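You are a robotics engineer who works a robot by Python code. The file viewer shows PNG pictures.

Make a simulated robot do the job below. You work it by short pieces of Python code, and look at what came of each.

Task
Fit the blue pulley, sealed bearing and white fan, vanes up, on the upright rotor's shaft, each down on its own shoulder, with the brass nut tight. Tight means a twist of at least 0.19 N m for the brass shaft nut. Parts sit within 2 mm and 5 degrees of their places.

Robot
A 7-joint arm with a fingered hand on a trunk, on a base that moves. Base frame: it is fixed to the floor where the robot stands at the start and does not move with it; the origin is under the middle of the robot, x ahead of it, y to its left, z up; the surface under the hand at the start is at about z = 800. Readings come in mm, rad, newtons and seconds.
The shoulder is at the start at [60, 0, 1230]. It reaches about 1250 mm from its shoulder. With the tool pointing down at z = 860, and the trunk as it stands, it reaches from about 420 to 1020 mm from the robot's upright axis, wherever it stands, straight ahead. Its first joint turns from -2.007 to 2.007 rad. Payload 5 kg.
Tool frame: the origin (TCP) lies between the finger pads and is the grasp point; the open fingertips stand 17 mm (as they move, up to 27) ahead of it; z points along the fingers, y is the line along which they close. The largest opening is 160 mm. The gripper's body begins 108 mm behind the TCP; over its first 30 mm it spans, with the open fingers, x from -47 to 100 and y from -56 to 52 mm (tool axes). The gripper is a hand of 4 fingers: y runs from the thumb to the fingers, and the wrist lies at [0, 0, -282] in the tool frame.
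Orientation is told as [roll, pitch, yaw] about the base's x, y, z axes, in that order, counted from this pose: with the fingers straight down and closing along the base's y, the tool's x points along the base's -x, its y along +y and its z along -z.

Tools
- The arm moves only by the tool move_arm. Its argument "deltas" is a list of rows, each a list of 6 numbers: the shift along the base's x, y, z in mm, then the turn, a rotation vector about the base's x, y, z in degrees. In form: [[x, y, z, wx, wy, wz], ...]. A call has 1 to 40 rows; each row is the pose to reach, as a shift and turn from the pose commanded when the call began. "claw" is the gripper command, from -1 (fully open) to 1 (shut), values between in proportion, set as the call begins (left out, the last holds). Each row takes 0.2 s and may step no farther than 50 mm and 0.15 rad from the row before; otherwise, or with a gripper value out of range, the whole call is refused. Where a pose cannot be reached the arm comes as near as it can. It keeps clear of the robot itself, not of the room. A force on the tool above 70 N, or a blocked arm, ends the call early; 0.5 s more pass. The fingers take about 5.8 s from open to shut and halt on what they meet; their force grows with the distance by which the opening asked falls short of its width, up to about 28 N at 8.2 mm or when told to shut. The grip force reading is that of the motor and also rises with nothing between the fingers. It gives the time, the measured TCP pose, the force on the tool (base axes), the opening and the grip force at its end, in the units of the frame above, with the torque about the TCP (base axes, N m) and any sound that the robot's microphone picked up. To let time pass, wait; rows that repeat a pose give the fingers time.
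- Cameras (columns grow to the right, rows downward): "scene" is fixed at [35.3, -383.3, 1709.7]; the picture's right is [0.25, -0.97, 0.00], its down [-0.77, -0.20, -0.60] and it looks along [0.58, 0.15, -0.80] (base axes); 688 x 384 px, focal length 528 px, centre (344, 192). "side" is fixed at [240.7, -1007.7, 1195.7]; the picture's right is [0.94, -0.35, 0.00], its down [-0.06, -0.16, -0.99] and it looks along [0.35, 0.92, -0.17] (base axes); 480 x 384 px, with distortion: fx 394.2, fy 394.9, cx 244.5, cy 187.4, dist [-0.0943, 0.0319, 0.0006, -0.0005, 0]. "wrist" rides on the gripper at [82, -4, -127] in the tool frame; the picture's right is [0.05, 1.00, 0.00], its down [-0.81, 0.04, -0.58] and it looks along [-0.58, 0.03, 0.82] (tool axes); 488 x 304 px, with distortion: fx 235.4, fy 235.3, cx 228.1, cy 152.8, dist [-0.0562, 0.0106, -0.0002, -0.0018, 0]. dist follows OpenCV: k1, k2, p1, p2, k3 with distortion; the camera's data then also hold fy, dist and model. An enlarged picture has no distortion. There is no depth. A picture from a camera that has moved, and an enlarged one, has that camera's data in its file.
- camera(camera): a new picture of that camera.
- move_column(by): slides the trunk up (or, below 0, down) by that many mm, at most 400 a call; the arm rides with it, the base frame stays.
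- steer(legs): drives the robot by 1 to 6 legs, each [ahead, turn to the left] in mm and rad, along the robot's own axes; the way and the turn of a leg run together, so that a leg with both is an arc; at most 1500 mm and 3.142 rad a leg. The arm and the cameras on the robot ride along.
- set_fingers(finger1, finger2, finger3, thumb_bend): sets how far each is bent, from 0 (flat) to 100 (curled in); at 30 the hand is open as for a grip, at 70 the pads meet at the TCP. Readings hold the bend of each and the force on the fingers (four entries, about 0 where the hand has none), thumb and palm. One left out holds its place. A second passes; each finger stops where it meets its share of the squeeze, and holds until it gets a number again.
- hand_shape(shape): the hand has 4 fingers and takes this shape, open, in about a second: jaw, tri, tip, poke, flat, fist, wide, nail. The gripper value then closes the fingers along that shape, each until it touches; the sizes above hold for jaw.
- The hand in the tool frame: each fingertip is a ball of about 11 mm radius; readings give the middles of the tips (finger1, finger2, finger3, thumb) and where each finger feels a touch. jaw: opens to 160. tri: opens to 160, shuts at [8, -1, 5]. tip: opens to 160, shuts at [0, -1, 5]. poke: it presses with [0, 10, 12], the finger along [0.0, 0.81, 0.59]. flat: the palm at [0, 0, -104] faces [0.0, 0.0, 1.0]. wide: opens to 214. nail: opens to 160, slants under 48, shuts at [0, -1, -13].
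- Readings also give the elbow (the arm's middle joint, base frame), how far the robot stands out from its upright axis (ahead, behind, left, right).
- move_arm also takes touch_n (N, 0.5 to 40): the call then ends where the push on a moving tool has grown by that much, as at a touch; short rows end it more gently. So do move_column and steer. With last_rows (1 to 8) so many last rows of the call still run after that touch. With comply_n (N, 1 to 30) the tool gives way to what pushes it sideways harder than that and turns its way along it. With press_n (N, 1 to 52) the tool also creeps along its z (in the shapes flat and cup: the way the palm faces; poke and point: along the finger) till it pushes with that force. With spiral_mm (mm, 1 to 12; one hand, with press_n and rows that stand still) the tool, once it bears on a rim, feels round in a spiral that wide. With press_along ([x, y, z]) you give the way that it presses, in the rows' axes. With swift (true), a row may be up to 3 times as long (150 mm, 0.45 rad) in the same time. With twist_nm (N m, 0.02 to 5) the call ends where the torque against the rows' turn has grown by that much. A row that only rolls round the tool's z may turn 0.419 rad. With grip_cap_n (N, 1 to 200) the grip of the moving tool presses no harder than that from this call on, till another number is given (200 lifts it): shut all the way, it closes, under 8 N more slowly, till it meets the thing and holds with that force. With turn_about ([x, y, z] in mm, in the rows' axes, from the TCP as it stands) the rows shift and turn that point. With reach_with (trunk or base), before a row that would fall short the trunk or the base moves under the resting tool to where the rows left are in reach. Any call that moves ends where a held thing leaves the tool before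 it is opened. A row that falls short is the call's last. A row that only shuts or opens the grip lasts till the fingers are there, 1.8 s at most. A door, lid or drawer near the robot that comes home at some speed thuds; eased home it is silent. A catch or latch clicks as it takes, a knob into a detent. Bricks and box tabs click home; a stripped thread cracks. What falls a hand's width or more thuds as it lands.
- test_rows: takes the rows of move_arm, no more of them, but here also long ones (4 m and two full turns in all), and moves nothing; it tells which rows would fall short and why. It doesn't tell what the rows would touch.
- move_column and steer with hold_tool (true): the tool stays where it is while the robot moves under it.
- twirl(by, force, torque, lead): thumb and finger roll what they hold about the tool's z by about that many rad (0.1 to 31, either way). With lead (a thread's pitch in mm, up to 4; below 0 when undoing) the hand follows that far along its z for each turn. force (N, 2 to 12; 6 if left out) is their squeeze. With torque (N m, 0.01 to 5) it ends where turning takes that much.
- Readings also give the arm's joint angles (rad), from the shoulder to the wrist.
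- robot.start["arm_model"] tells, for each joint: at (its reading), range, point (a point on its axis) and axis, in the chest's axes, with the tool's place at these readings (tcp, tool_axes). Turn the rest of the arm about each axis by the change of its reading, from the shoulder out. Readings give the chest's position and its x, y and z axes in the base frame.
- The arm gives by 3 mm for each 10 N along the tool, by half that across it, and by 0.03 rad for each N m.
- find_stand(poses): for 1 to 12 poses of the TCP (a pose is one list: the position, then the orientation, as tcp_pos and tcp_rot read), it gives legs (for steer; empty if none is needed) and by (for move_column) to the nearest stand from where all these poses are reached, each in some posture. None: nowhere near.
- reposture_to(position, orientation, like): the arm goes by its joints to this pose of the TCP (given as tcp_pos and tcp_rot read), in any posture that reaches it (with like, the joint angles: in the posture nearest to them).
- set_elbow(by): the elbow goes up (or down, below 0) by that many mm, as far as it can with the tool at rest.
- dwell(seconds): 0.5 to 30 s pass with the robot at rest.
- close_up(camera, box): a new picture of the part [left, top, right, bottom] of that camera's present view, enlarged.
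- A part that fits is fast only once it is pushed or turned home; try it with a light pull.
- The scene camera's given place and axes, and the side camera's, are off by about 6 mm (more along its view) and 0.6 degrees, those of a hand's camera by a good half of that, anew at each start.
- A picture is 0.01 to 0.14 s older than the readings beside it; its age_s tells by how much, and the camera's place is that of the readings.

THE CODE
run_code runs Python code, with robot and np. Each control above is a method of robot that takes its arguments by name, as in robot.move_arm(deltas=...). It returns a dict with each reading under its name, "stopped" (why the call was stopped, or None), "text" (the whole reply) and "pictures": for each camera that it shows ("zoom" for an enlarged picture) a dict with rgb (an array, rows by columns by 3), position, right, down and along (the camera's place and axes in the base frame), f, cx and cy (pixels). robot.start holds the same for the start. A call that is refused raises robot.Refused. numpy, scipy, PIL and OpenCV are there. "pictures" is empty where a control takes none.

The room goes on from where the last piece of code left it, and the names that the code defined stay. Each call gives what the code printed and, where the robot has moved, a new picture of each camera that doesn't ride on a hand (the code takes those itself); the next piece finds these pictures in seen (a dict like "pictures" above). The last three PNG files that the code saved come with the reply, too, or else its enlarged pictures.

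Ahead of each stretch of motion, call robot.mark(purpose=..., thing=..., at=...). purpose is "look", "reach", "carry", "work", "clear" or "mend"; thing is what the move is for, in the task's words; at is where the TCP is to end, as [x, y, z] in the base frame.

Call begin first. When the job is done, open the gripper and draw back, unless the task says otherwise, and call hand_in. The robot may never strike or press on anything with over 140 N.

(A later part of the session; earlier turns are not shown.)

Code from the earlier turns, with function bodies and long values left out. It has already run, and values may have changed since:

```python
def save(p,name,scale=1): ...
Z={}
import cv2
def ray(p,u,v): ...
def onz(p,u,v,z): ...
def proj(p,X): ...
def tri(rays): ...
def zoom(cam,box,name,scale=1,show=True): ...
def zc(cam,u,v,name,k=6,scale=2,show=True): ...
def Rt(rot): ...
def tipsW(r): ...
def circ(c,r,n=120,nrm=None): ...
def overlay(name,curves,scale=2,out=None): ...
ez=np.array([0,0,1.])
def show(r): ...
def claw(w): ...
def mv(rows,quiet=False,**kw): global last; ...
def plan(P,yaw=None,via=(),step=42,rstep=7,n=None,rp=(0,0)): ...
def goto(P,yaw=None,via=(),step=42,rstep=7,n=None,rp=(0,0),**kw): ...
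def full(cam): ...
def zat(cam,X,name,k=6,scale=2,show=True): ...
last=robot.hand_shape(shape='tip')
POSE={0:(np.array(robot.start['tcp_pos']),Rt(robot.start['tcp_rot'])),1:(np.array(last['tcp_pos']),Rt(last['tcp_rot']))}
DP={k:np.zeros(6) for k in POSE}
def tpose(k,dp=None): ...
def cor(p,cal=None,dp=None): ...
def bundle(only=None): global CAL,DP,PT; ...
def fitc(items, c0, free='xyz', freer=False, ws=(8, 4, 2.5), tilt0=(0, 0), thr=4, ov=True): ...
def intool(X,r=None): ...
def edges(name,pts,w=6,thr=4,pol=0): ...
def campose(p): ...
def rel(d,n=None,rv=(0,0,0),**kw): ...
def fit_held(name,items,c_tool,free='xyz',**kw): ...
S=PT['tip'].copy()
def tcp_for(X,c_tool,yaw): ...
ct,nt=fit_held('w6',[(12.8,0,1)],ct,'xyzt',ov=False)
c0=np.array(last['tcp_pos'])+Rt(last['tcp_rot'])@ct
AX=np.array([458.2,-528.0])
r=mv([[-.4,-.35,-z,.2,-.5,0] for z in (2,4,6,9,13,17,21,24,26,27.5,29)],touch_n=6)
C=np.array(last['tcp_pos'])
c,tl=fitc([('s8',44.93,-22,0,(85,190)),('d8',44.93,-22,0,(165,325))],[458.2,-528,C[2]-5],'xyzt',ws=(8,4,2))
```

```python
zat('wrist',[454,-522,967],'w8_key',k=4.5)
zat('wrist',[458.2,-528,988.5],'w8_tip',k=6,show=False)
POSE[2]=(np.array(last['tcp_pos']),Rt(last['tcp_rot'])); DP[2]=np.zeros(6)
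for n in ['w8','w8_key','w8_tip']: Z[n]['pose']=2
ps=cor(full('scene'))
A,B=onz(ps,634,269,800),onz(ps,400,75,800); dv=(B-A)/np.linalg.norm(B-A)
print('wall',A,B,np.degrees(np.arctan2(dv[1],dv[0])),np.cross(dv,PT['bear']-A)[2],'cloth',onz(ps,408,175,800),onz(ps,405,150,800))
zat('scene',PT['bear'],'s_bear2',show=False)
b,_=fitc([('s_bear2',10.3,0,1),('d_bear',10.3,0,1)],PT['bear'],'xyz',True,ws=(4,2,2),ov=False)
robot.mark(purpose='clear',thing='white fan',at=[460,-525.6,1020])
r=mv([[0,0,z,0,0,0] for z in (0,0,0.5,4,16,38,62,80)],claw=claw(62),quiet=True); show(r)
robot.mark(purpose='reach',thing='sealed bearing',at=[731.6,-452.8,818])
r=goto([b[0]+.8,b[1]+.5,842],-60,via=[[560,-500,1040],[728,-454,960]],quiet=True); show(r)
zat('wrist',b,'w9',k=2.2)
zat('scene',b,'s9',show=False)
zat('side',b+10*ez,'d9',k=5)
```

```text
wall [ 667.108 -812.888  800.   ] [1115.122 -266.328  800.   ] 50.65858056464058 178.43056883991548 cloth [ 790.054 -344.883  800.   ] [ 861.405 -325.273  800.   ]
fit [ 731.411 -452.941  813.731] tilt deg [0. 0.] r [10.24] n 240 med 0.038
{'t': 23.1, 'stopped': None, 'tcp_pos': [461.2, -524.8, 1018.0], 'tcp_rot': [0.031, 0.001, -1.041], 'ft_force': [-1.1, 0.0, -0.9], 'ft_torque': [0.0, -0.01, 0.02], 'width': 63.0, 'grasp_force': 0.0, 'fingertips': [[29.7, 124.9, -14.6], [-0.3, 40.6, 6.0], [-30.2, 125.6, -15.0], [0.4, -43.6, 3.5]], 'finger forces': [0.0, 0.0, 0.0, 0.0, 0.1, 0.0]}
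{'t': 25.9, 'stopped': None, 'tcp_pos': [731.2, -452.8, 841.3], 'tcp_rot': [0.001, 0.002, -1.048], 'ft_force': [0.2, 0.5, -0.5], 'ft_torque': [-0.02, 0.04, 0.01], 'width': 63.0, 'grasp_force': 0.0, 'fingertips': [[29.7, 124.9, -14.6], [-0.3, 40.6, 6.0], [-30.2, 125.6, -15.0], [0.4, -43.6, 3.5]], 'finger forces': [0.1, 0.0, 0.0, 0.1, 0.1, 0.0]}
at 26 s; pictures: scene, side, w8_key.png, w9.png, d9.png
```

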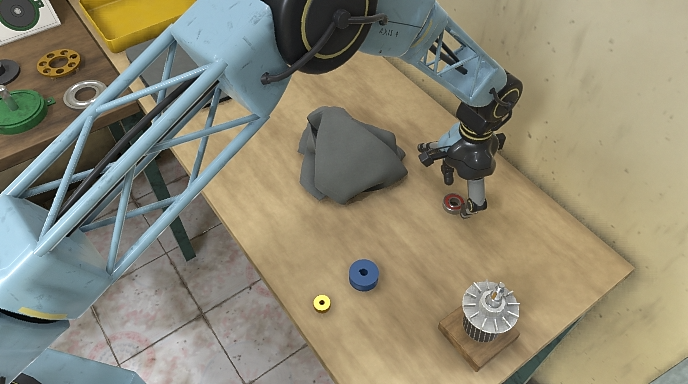

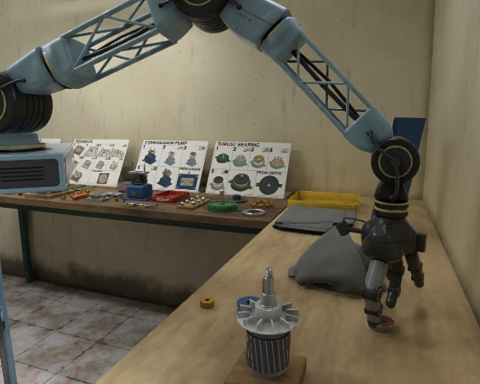

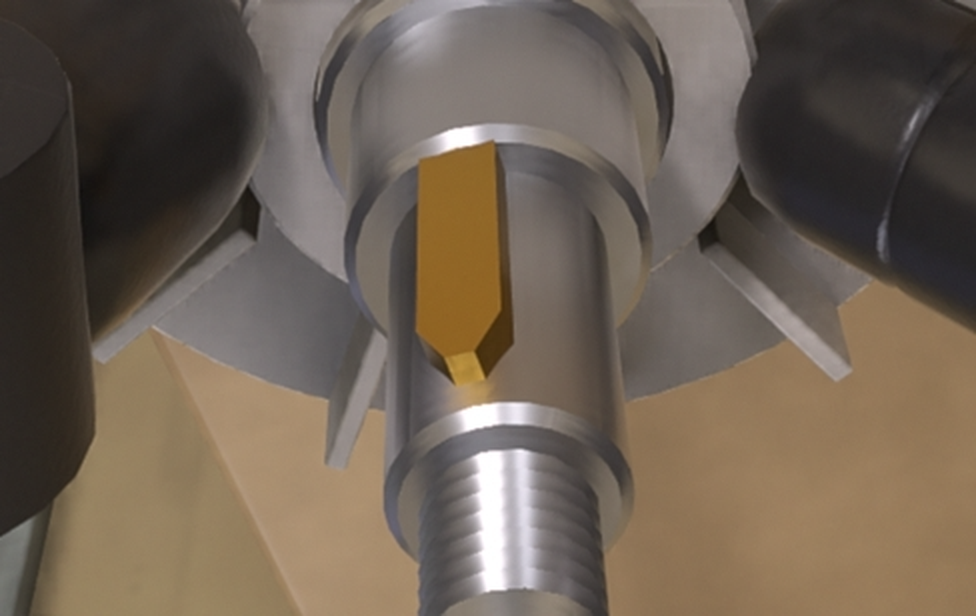

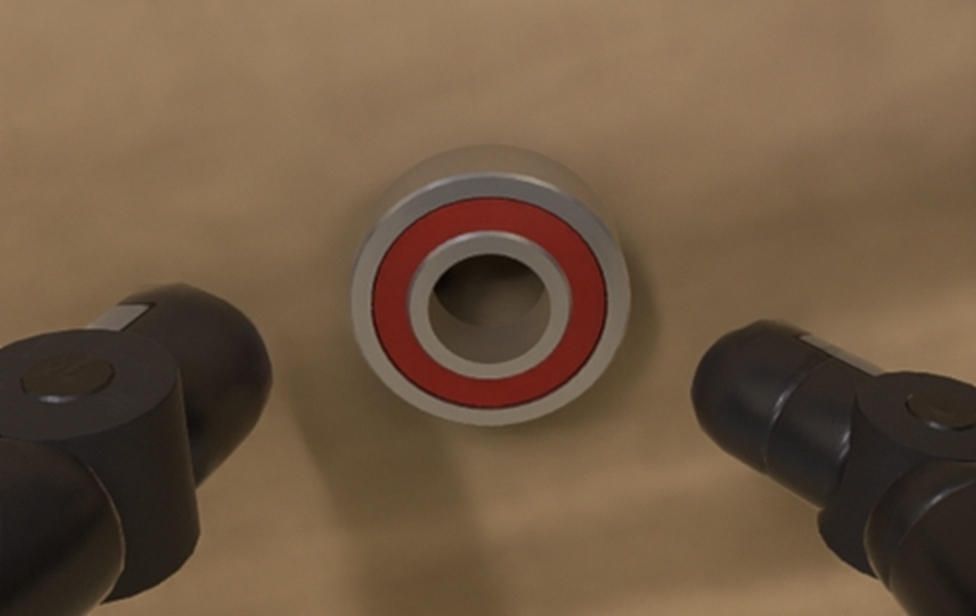

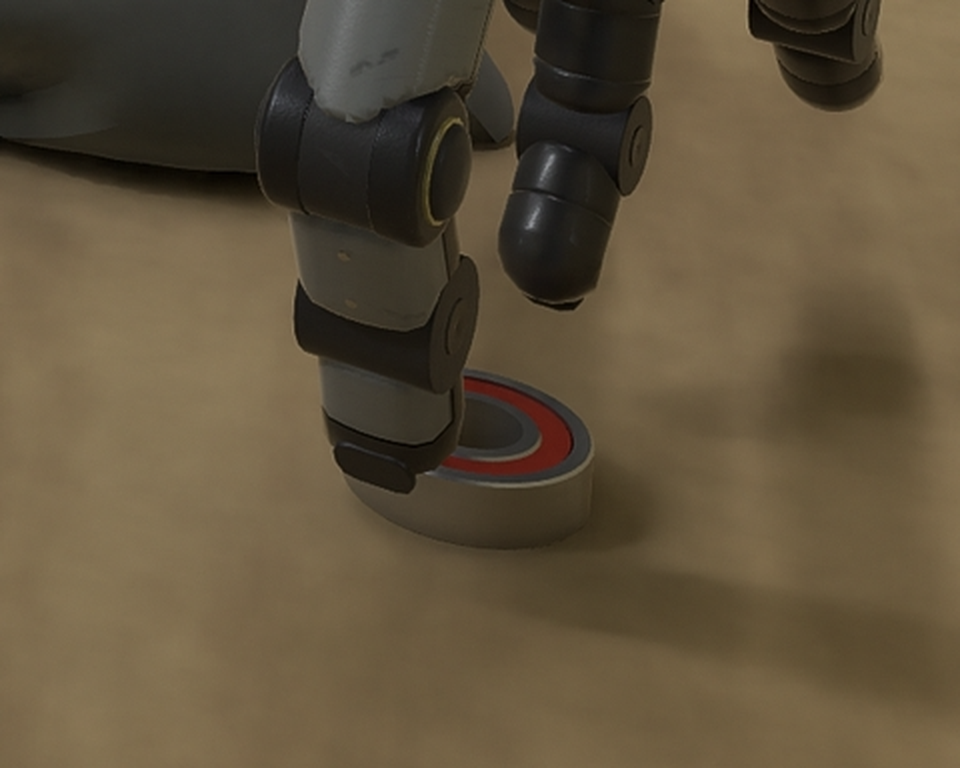

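```python
b,_=fitc([('s_bear2',10.3,0,1),('d_bear',10.3,0,1),('s_bear2',19.6,0,1),('d_bear',19.6,0,1)],b,'xyz',True,ws=(3,2,2),ov=False)
zat('wrist',b,'w9z',k=3.5,show=False); zat('scene',b,'s9',show=False)
b2,_=fitc([('s9',10.25,0,1,(0,180)),('s9',19.6,0,1,(0,180))],b,'xy',ov=False)
c,_=fitc([('w9z',10.25,0,1),('w9z',19.6,0,1)],b,'xy',True,ov=False); print(intool(c))
ct,nt=fit_held('w9z',[(10.25,0,1)],intool(c),'xyz')
```

```text
fit [ 731.402 -452.943  813.73 ] tilt deg [0. 0.] r [10.24, 19.78] n 480 med 0.04
fit [ 731.523 -452.862  813.73 ] tilt deg [0. 0.] r [10.25, 19.6] n 122 med 0.085
fit [ 731.745 -452.413  813.73 ] tilt deg [0. 0.] r [10.26, 19.78] n 240 med 0.028
[ 0.008  0.638 27.57 ]
fit [ 731.745 -452.407  813.815] tilt deg [0. 0.] r [10.25] n 120 med 0.013
  in tool [ 0.013  0.641 27.486] up-axis in tool (deg) [0.115 0.057]
at 26 s; pictures: w9z_o.png
```

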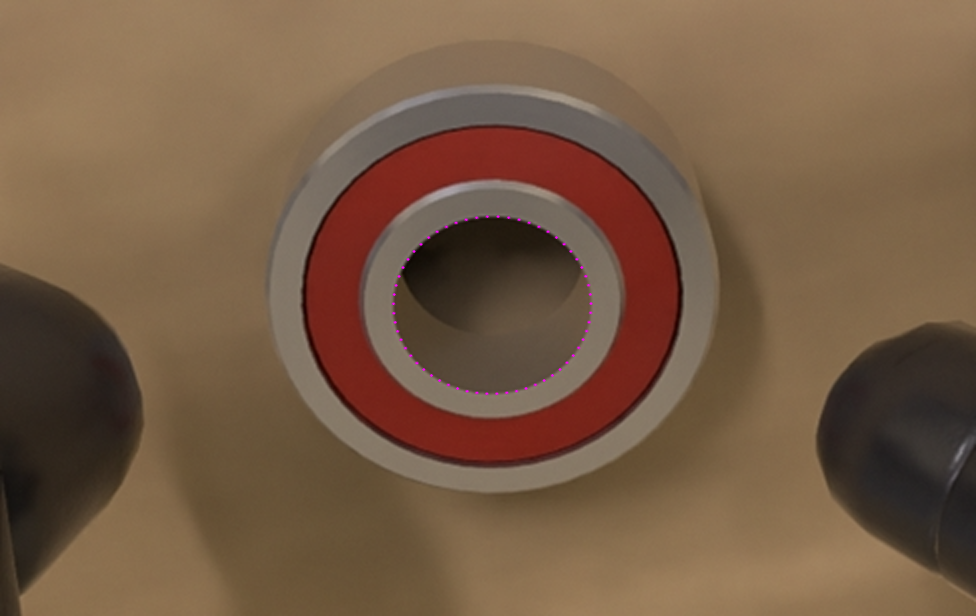

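```python
r=mv([[1.2,.7,-z,0,0,0] for z in (9,17,22,23.7)],quiet=True); show(r)
zat('wrist',b,'w10',k=3,show=False)
ct,nt=fit_held('w10',[(10.25,0,1),(19.78,0,1)],[0,-.8,3.8],'xyz',ov=False)
if abs(r['ft_force'][2])<5 and ct[2]<4.8:
    r=mv([[0]*6],claw=1,grip_cap_n=12)
    zat('wrist',b,'w10b',k=3)
    ct,nt=fit_held('w10b',[(10.25,0,1),(19.78,0,1)],ct+[0,-1,0],'xyzt',ov=False)
zat('side',b+10*ez,'d10',k=5)
zat('scene',b,'s10')
```

```text
{'t': 26.9, 'stopped': None, 'tcp_pos': [733.7, -452.0, 818.9], 'tcp_rot': [0.001, 0.001, -1.048], 'ft_force': [0.0, -0.4, 0.3], 'ft_torque': [0.02, -0.03, -0.03], 'width': 63.0, 'grasp_force': 0.1, 'fingertips': [[29.7, 124.9, -14.6], [-0.3, 40.6, 6.0], [-30.2, 125.6, -15.0], [0.4, -43.6, 3.5]], 'finger forces': [0.0, 0.5, 0.0, 0.0, 0.0, 0.0]}
fit [ 733.188 -452.19   814.321] tilt deg [0. 0.] r [10.25, 19.78] n 240 med 0.03
  in tool [ 0.087 -0.543  4.578] up-axis in tool (deg) [0.057 0.057]
t: 28.6
tcp_pos: [733.6, -452.0, 818.7]
tcp_rot: [0.001, 0.001, -1.048]
ft_force: [0.1, 0.3, -0.7]
mean force: [0.15, 0.14, -0.01]
ft_torque: [-0.01, 0.04, 0.01]
width: 42.5
grasp_force: 12.1
shape: tip
bend: [11.0, 60.0, 11.0, 59.0]
finger forces: [0.1, 10.2, 0.0, 0.1, 10.9, 0.0]
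fingertips: [[30.1, 113.9, -5.9], [0.0, 30.2, 6.4], [-30.5, 114.0, -5.8], [-0.7, -34.0, 3.5]]
touch: [-, [1.9, 23.5, 6.4], -, [-0.3, -25.3, 4.9]]
joint angles: [0.527, 1.117, -0.11, 1.286, 0.147, 0.747, -1.208]
elbow: [460.9, -236.1, 1411.3]
joints allow a turn about the tool's z of: [4.712, -2.443]
trunk travel left (down, up): [-585.0, 405.0]
robot x, y, heading: [-0.2, 1.1, -0.002]
stands out: [864.0, 310.0, 350.0, 520.0]
chest position: [-0.1, 0.1, 1228.6]
chest axes: [[1.0, 0.0, -0.0001], [0.0, 1.0, 0.0001], [0.0001, -0.0001, 1.0]]
fit [ 732.932 -451.936  814.417] tilt deg [ 0.227 -0.026] r [10.25, 19.78] n 240 med 0.033
  in tool [ 0.385 -0.551  4.283] up-axis in tool (deg) [-0.078  0.241]
at 29 s; pictures: scene, side, w10b.png, d10.png, s10.png
```

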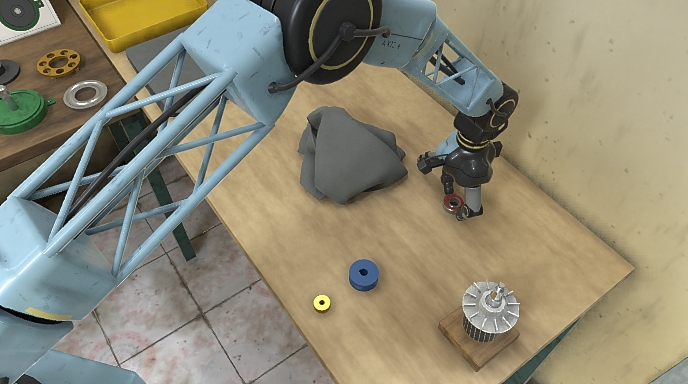

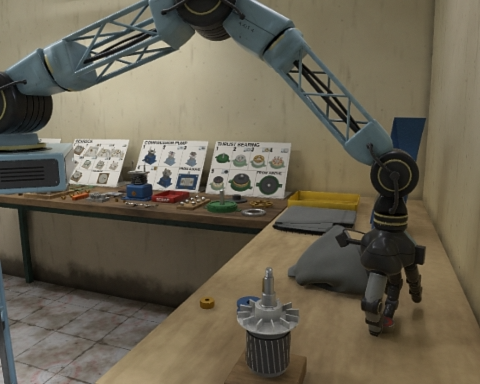

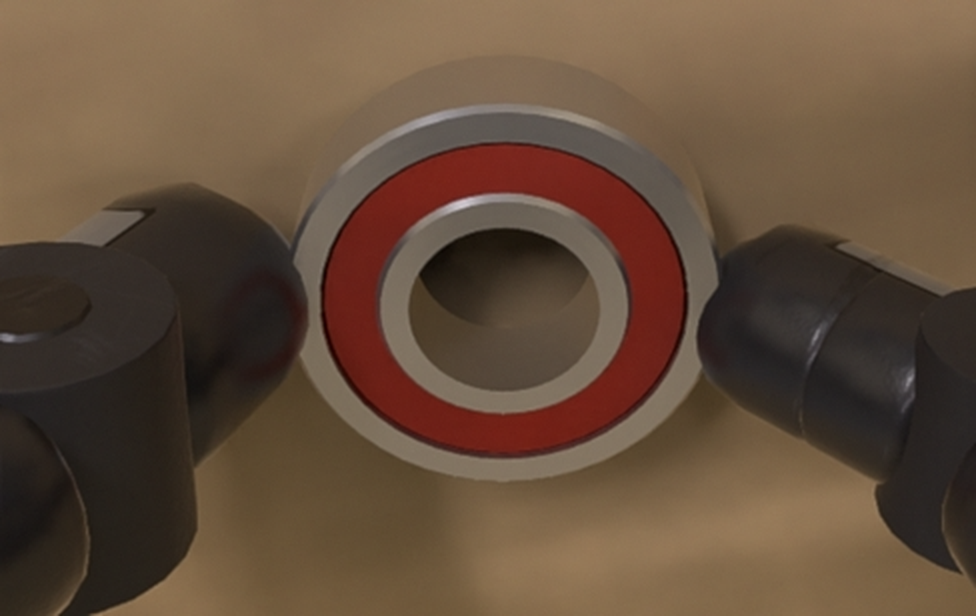

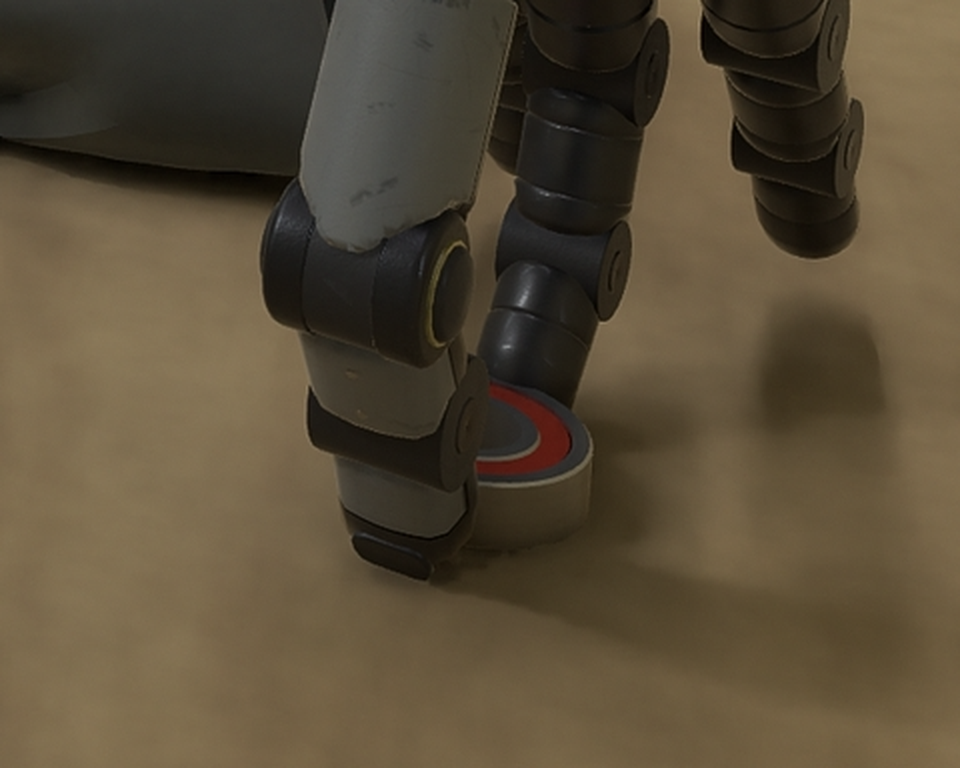

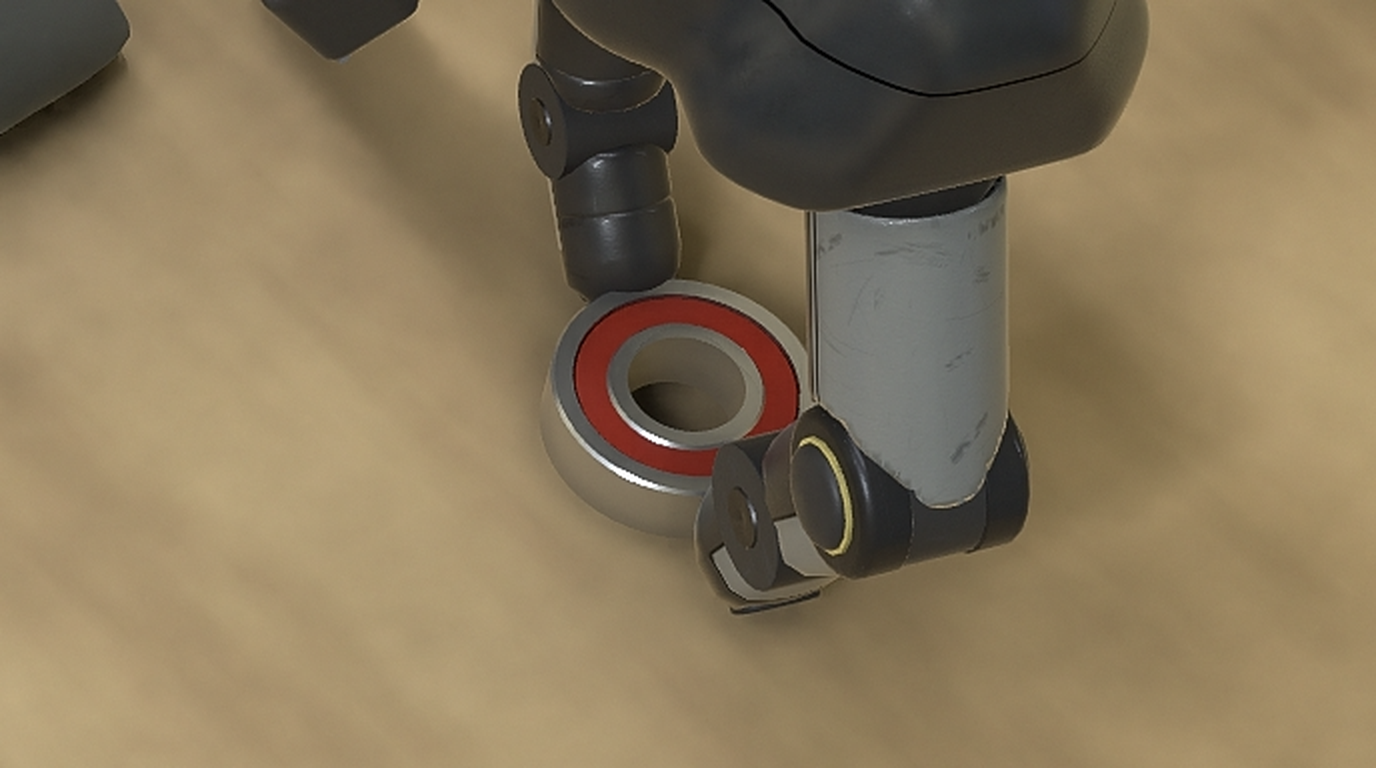

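```python
robot.mark(purpose='carry',thing='sealed bearing',at=[459,-528,954])
r=mv([[0,0,z,0,0,0] for z in (3,10,20,30)],quiet=True); show(r)
BI=[(10.25,0,1),(19.78,0,1)]
zat('wrist',np.array(last['tcp_pos'])-5*ez,'w11',k=3,show=False)
ct1,nt=fit_held('w11',BI,ct,'xyzt',ov=False)
if np.linalg.norm(ct1-ct)<1.2 and np.degrees(np.linalg.norm(nt[:2]))<4:
    ct=ct1
    P=tcp_for([458.5,-527.7,988.5+14+9],ct,-60)
    r=goto(P,-60,via=[[725,-455,1000],[530,-510,1050]],step=42,quiet=True); show(r)
    C=np.array(last['tcp_pos'])
    zat('wrist',C-15*ez,'w12',k=2.5)
    ct,nt=fit_held('w12',BI,ct,'xyzt',ov=False)
    zat('side',C-25*ez,'d12',k=5)
    zat('scene',C-15*ez,'s12',k=6)
```

```text
{'t': 29.8, 'stopped': None, 'tcp_pos': [733.7, -451.1, 849.3], 'tcp_rot': [0.002, 0.001, -1.048], 'ft_force': [0.1, 0.5, 0.6], 'ft_torque': [0.0, -0.02, -0.02], 'width': 42.5, 'grasp_force': 12.0, 'fingertips': [[30.3, 98.8, 2.9], [0.0, 30.2, 6.4], [-30.2, 99.5, 3.4], [-0.7, -34.0, 3.5]], 'finger forces': [0.0, 10.4, 0.0, 0.1, 10.8, 0.0]}
fit [ 733.114 -450.988  844.965] tilt deg [0.065 0.076] r [10.25, 19.78] n 222 med 0.03
  in tool [ 0.385 -0.46   4.335] up-axis in tool (deg) [0.09  0.208]
{'t': 32.7, 'stopped': None, 'tcp_pos': [458.1, -527.5, 1015.7], 'tcp_rot': [0.002, 0.001, -1.048], 'ft_force': [0.0, -0.1, -0.5], 'ft_torque': [0.0, -0.02, -0.02], 'width': 42.5, 'grasp_force': 12.1, 'fingertips': [[30.3, 98.8, 2.9], [0.0, 30.2, 6.4], [-30.2, 99.5, 3.4], [-0.7, -34.0, 3.5]], 'finger forces': [0.1, 10.5, 0.1, 0.0, 10.9, 0.0]}
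fit [ 457.463 -527.364 1011.411] tilt deg [0.121 0.122] r [10.25, 19.78] n 177 med 0.029
  in tool [ 0.432 -0.493  4.288] up-axis in tool (deg) [0.102 0.28 ]
at 33 s; pictures: scene, side, w12.png, d12.png, s12.png
```

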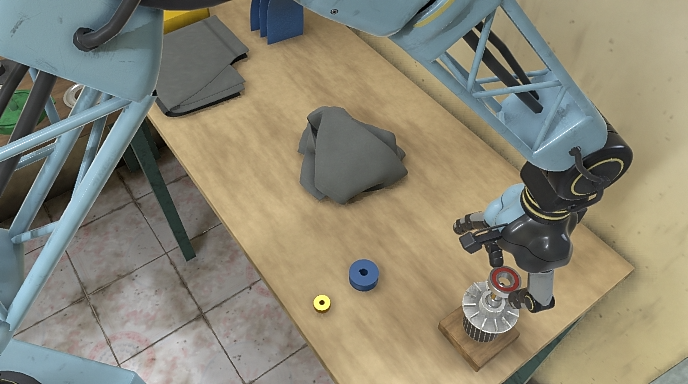

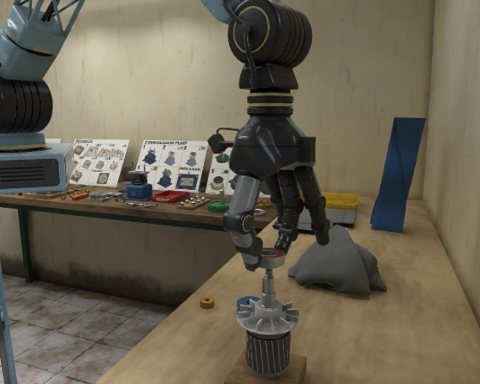

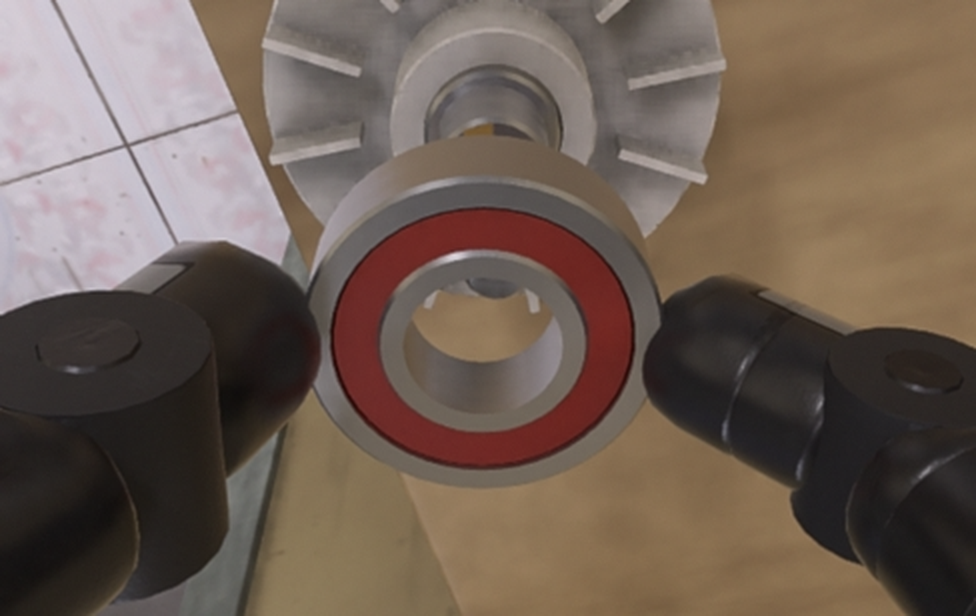

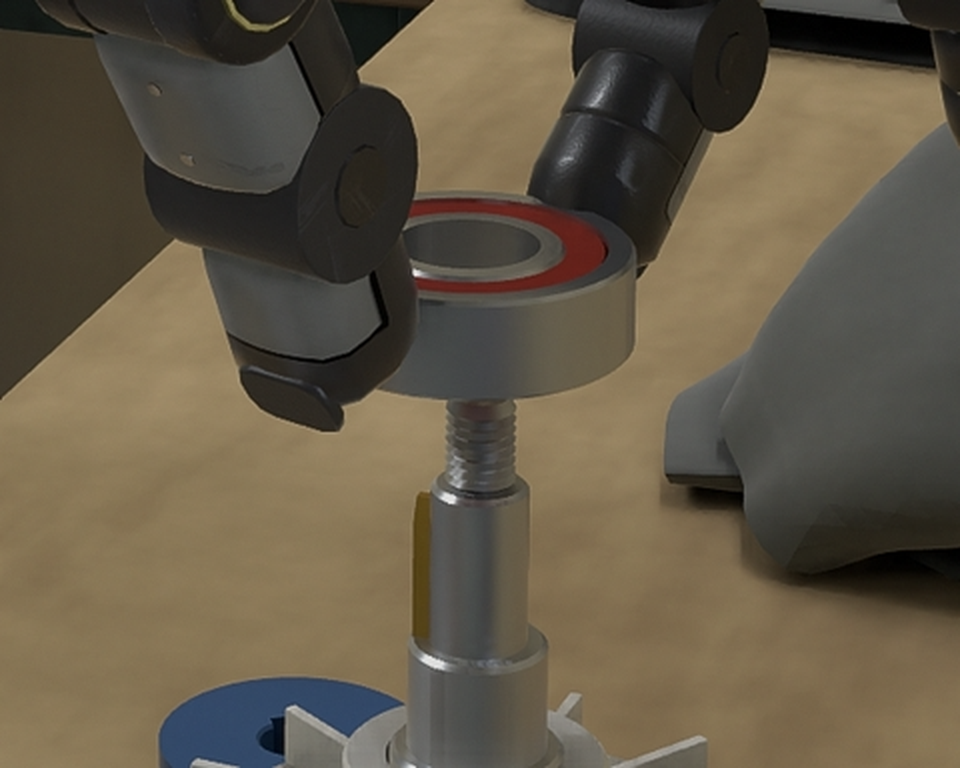

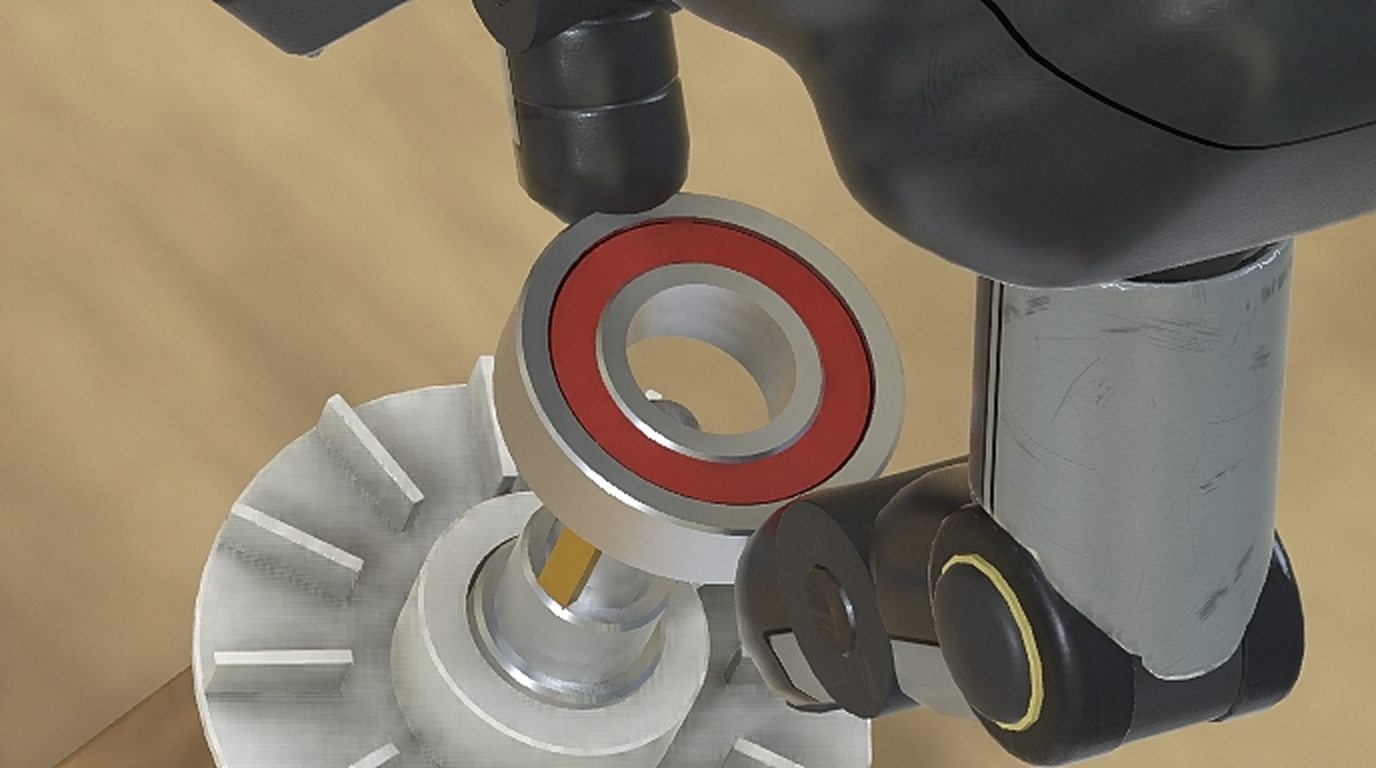

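```python
c,tl=fitc([('s12',19.78,0,1),('d12',19.78,0,1,(240,440)),('d12',10.25,0,1,(250,440))],[457,-528,1011.4],'xyzt',ws=(6,3,2))
print(c[:2]-AX)
# has the rotor moved? compare with the first shaft picture
def warp_to(n,ref):
    a,b=Z[n],Z[ref]; s=b['f']/a['f']
    M=np.array([[s,0,b['cx']-.5-s*(a['cx']-.5)],[0,s,b['cy']-.5-s*(a['cy']-.5)]])
    return cv2.warpAffine(np.asarray(a['rgb']).astype(np.uint8),M,b['rgb'].shape[1::-1],flags=cv2.INTER_CUBIC)
def shift(n,ref,box):
    l,t,r_,b_=box
    A=cv2.cvtColor(warp_to(n,ref),cv2.COLOR_RGB2GRAY)[t:b_,l:r_].astype(np.float32); B=cv2.cvtColor(np.asarray(Z[ref]['rgb']).astype(np.uint8),cv2.COLOR_RGB2GRAY)[t:b_,l:r_].astype(np.float32)
    return cv2.phaseCorrelate(B,A,cv2.createHanningWindow(A.shape[::-1],cv2.CV_32F))
print(shift('d12','d_shaft',(190,50,300,200)))
```

```text
fit [ 455.978 -528.009 1011.156] tilt deg [-0.151  0.07 ] r [10.25, 19.78] n 229 med 0.034
[-2.222 -0.009]
((-0.5062939653537768, -0.10191989469588236), 0.693390737745497)
at 33 s; pictures: s12_o.png, d12_o.png
```

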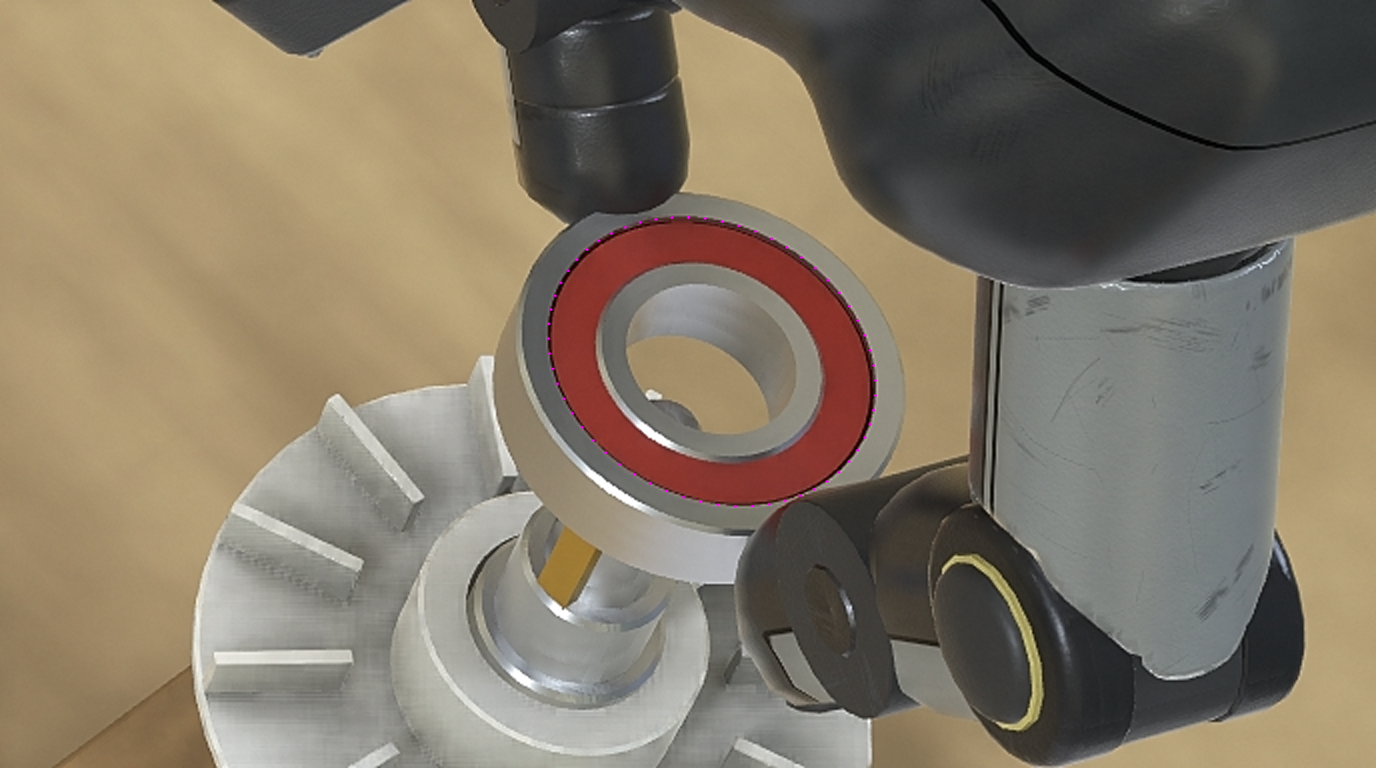

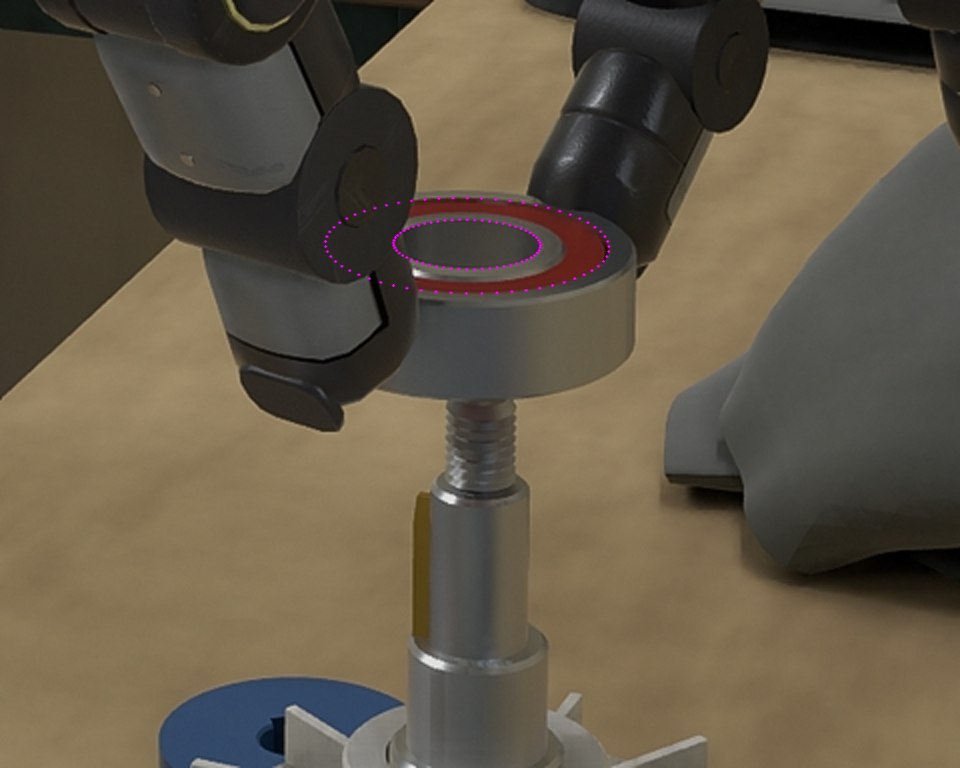

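```python
r=mv([[2.0,0,-6,0,0,0],[2.0,0,-14,0,0,0],[2.0,0,-21,0,0,0]],quiet=True); show(r)
def meas_bear(tag,ov=False):
    C=np.array(last['tcp_pos'])
    zat('side',C-10*ez,'d'+tag,k=6,show=False); zat('scene',C-10*ez,'s'+tag,k=6,show=False)
    c,tl=fitc([('s'+tag,19.78,0,1),('d'+tag,19.78,0,1,(240,400)),('d'+tag,10.25,0,1,(250,360))],[AX[0],AX[1],C[2]-4.5],'xyzt',ws=(7,3,2),ov=ov)
    print(c[:2]-AX); return c,tl
c,tl=meas_bear('13',True)
```

```text
{'t': 33.8, 'stopped': None, 'tcp_pos': [461.2, -528.8, 995.8], 'tcp_rot': [-0.006, 0.003, -1.047], 'ft_force': [-0.3, 0.3, -0.8], 'ft_torque': [0.0, -0.01, 0.04], 'width': 42.5, 'grasp_force': 12.4, 'fingertips': [[30.3, 98.8, 2.9], [0.0, 30.2, 6.4], [-30.2, 99.5, 3.4], [-0.7, -34.0, 3.5]], 'finger forces': [0.0, 10.4, 0.0, 0.0, 10.8, 0.1]}
fit [ 458.669 -528.885  989.845] tilt deg [0.291 0.384] r [10.25, 19.78] n 184 med 0.034
[ 0.469 -0.885]
at 34 s; pictures: scene, side, d13_o.png, s13_o.png
```

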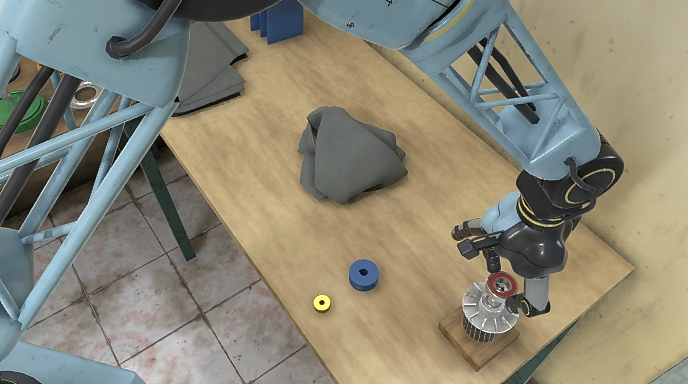

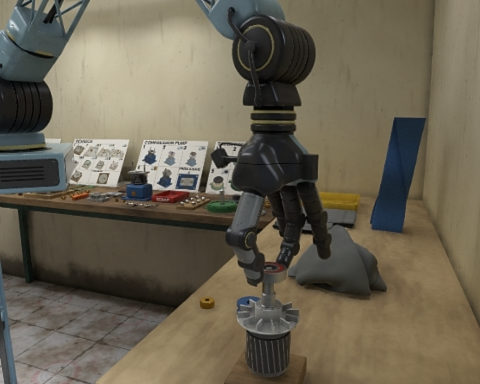

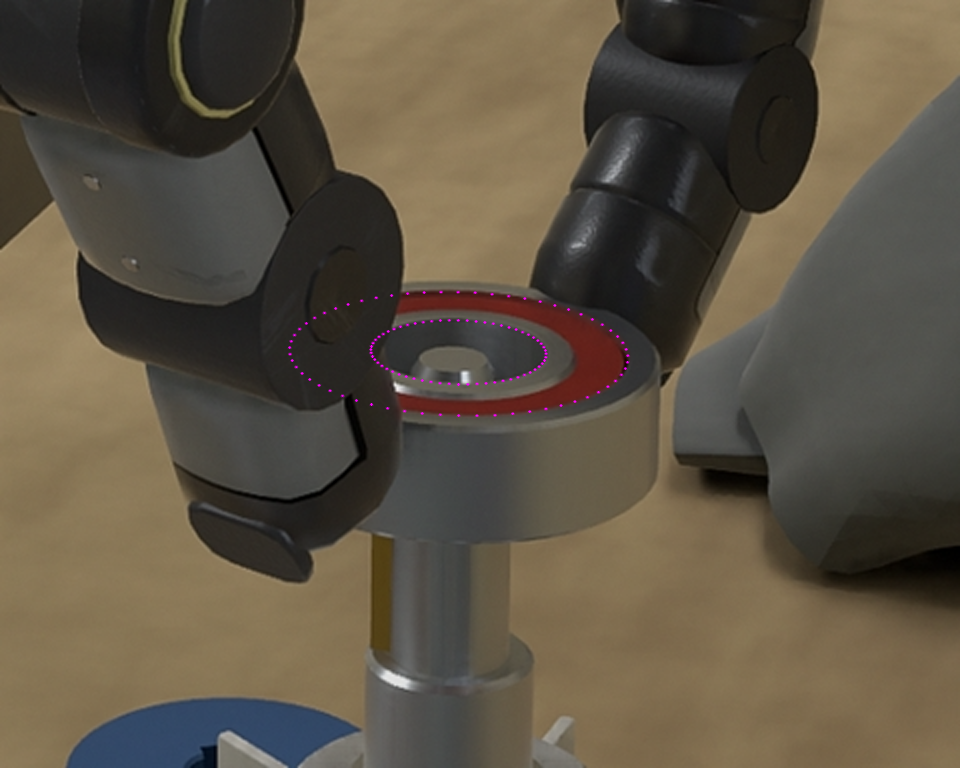

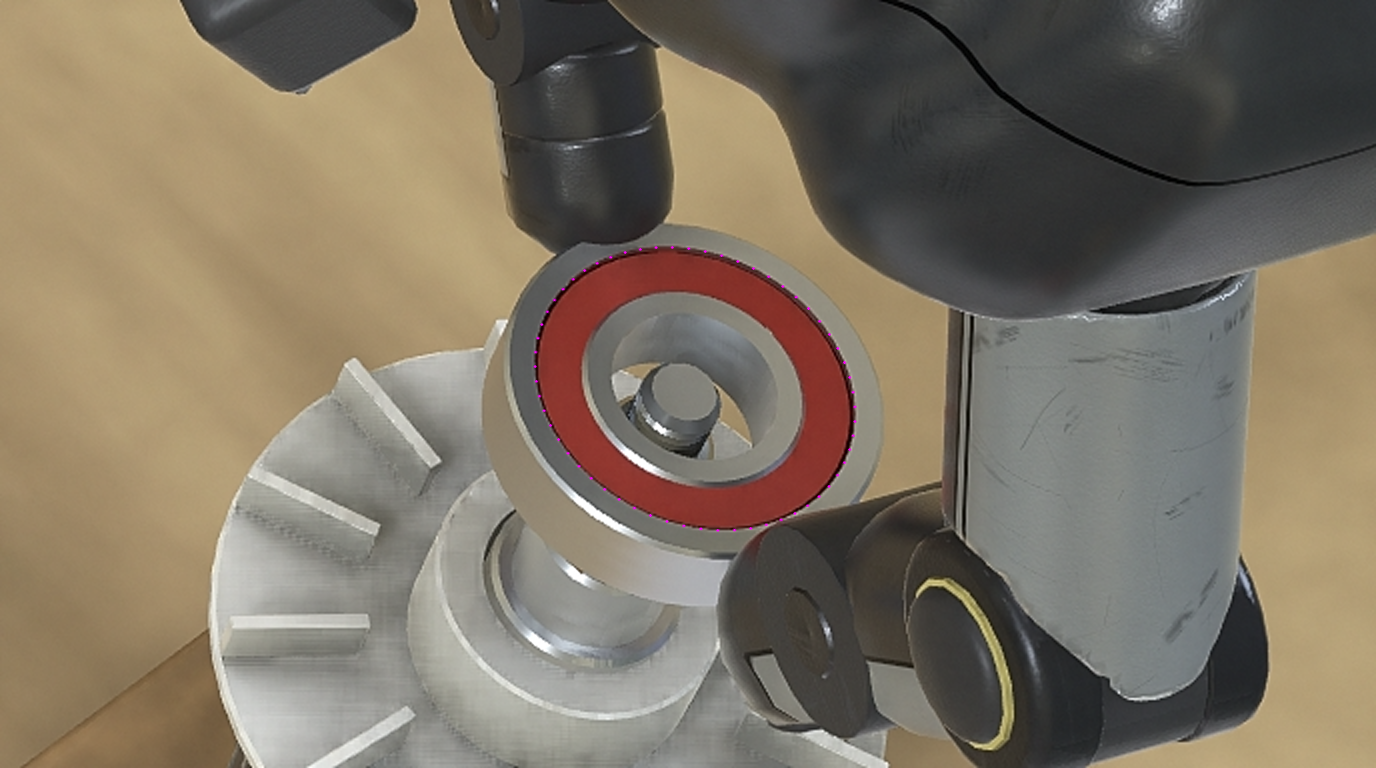

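```python
r=mv([[-.65,1.05,-z,.2,-.1,0] for z in (.5,2,4,7,11,15,18.5,21)],touch_n=3,quiet=True); show(r)
c,tl=meas_bear('14',True)
zat('wrist',c,'w14',k=3)
```

```text
{'t': 35.7, 'stopped': None, 'tcp_pos': [459.9, -528.3, 972.3], 'tcp_rot': [0.005, 0.001, -1.049], 'ft_force': [0.1, -0.4, -0.3], 'ft_torque': [-0.01, -0.03, 0.02], 'width': 42.5, 'grasp_force': 11.9, 'fingertips': [[30.3, 98.8, 2.9], [0.0, 30.2, 6.4], [-30.2, 99.5, 3.4], [-0.7, -34.0, 3.5]], 'finger forces': [0.0, 10.4, 0.1, 0.0, 10.7, 0.1]}
fit [ 458.422 -528.193  968.115] tilt deg [-0.072  0.266] r [10.25, 19.78] n 198 med 0.027
[ 0.222 -0.193]
at 36 s; pictures: scene, side, s14_o.png, d14_o.png, w14.png
```

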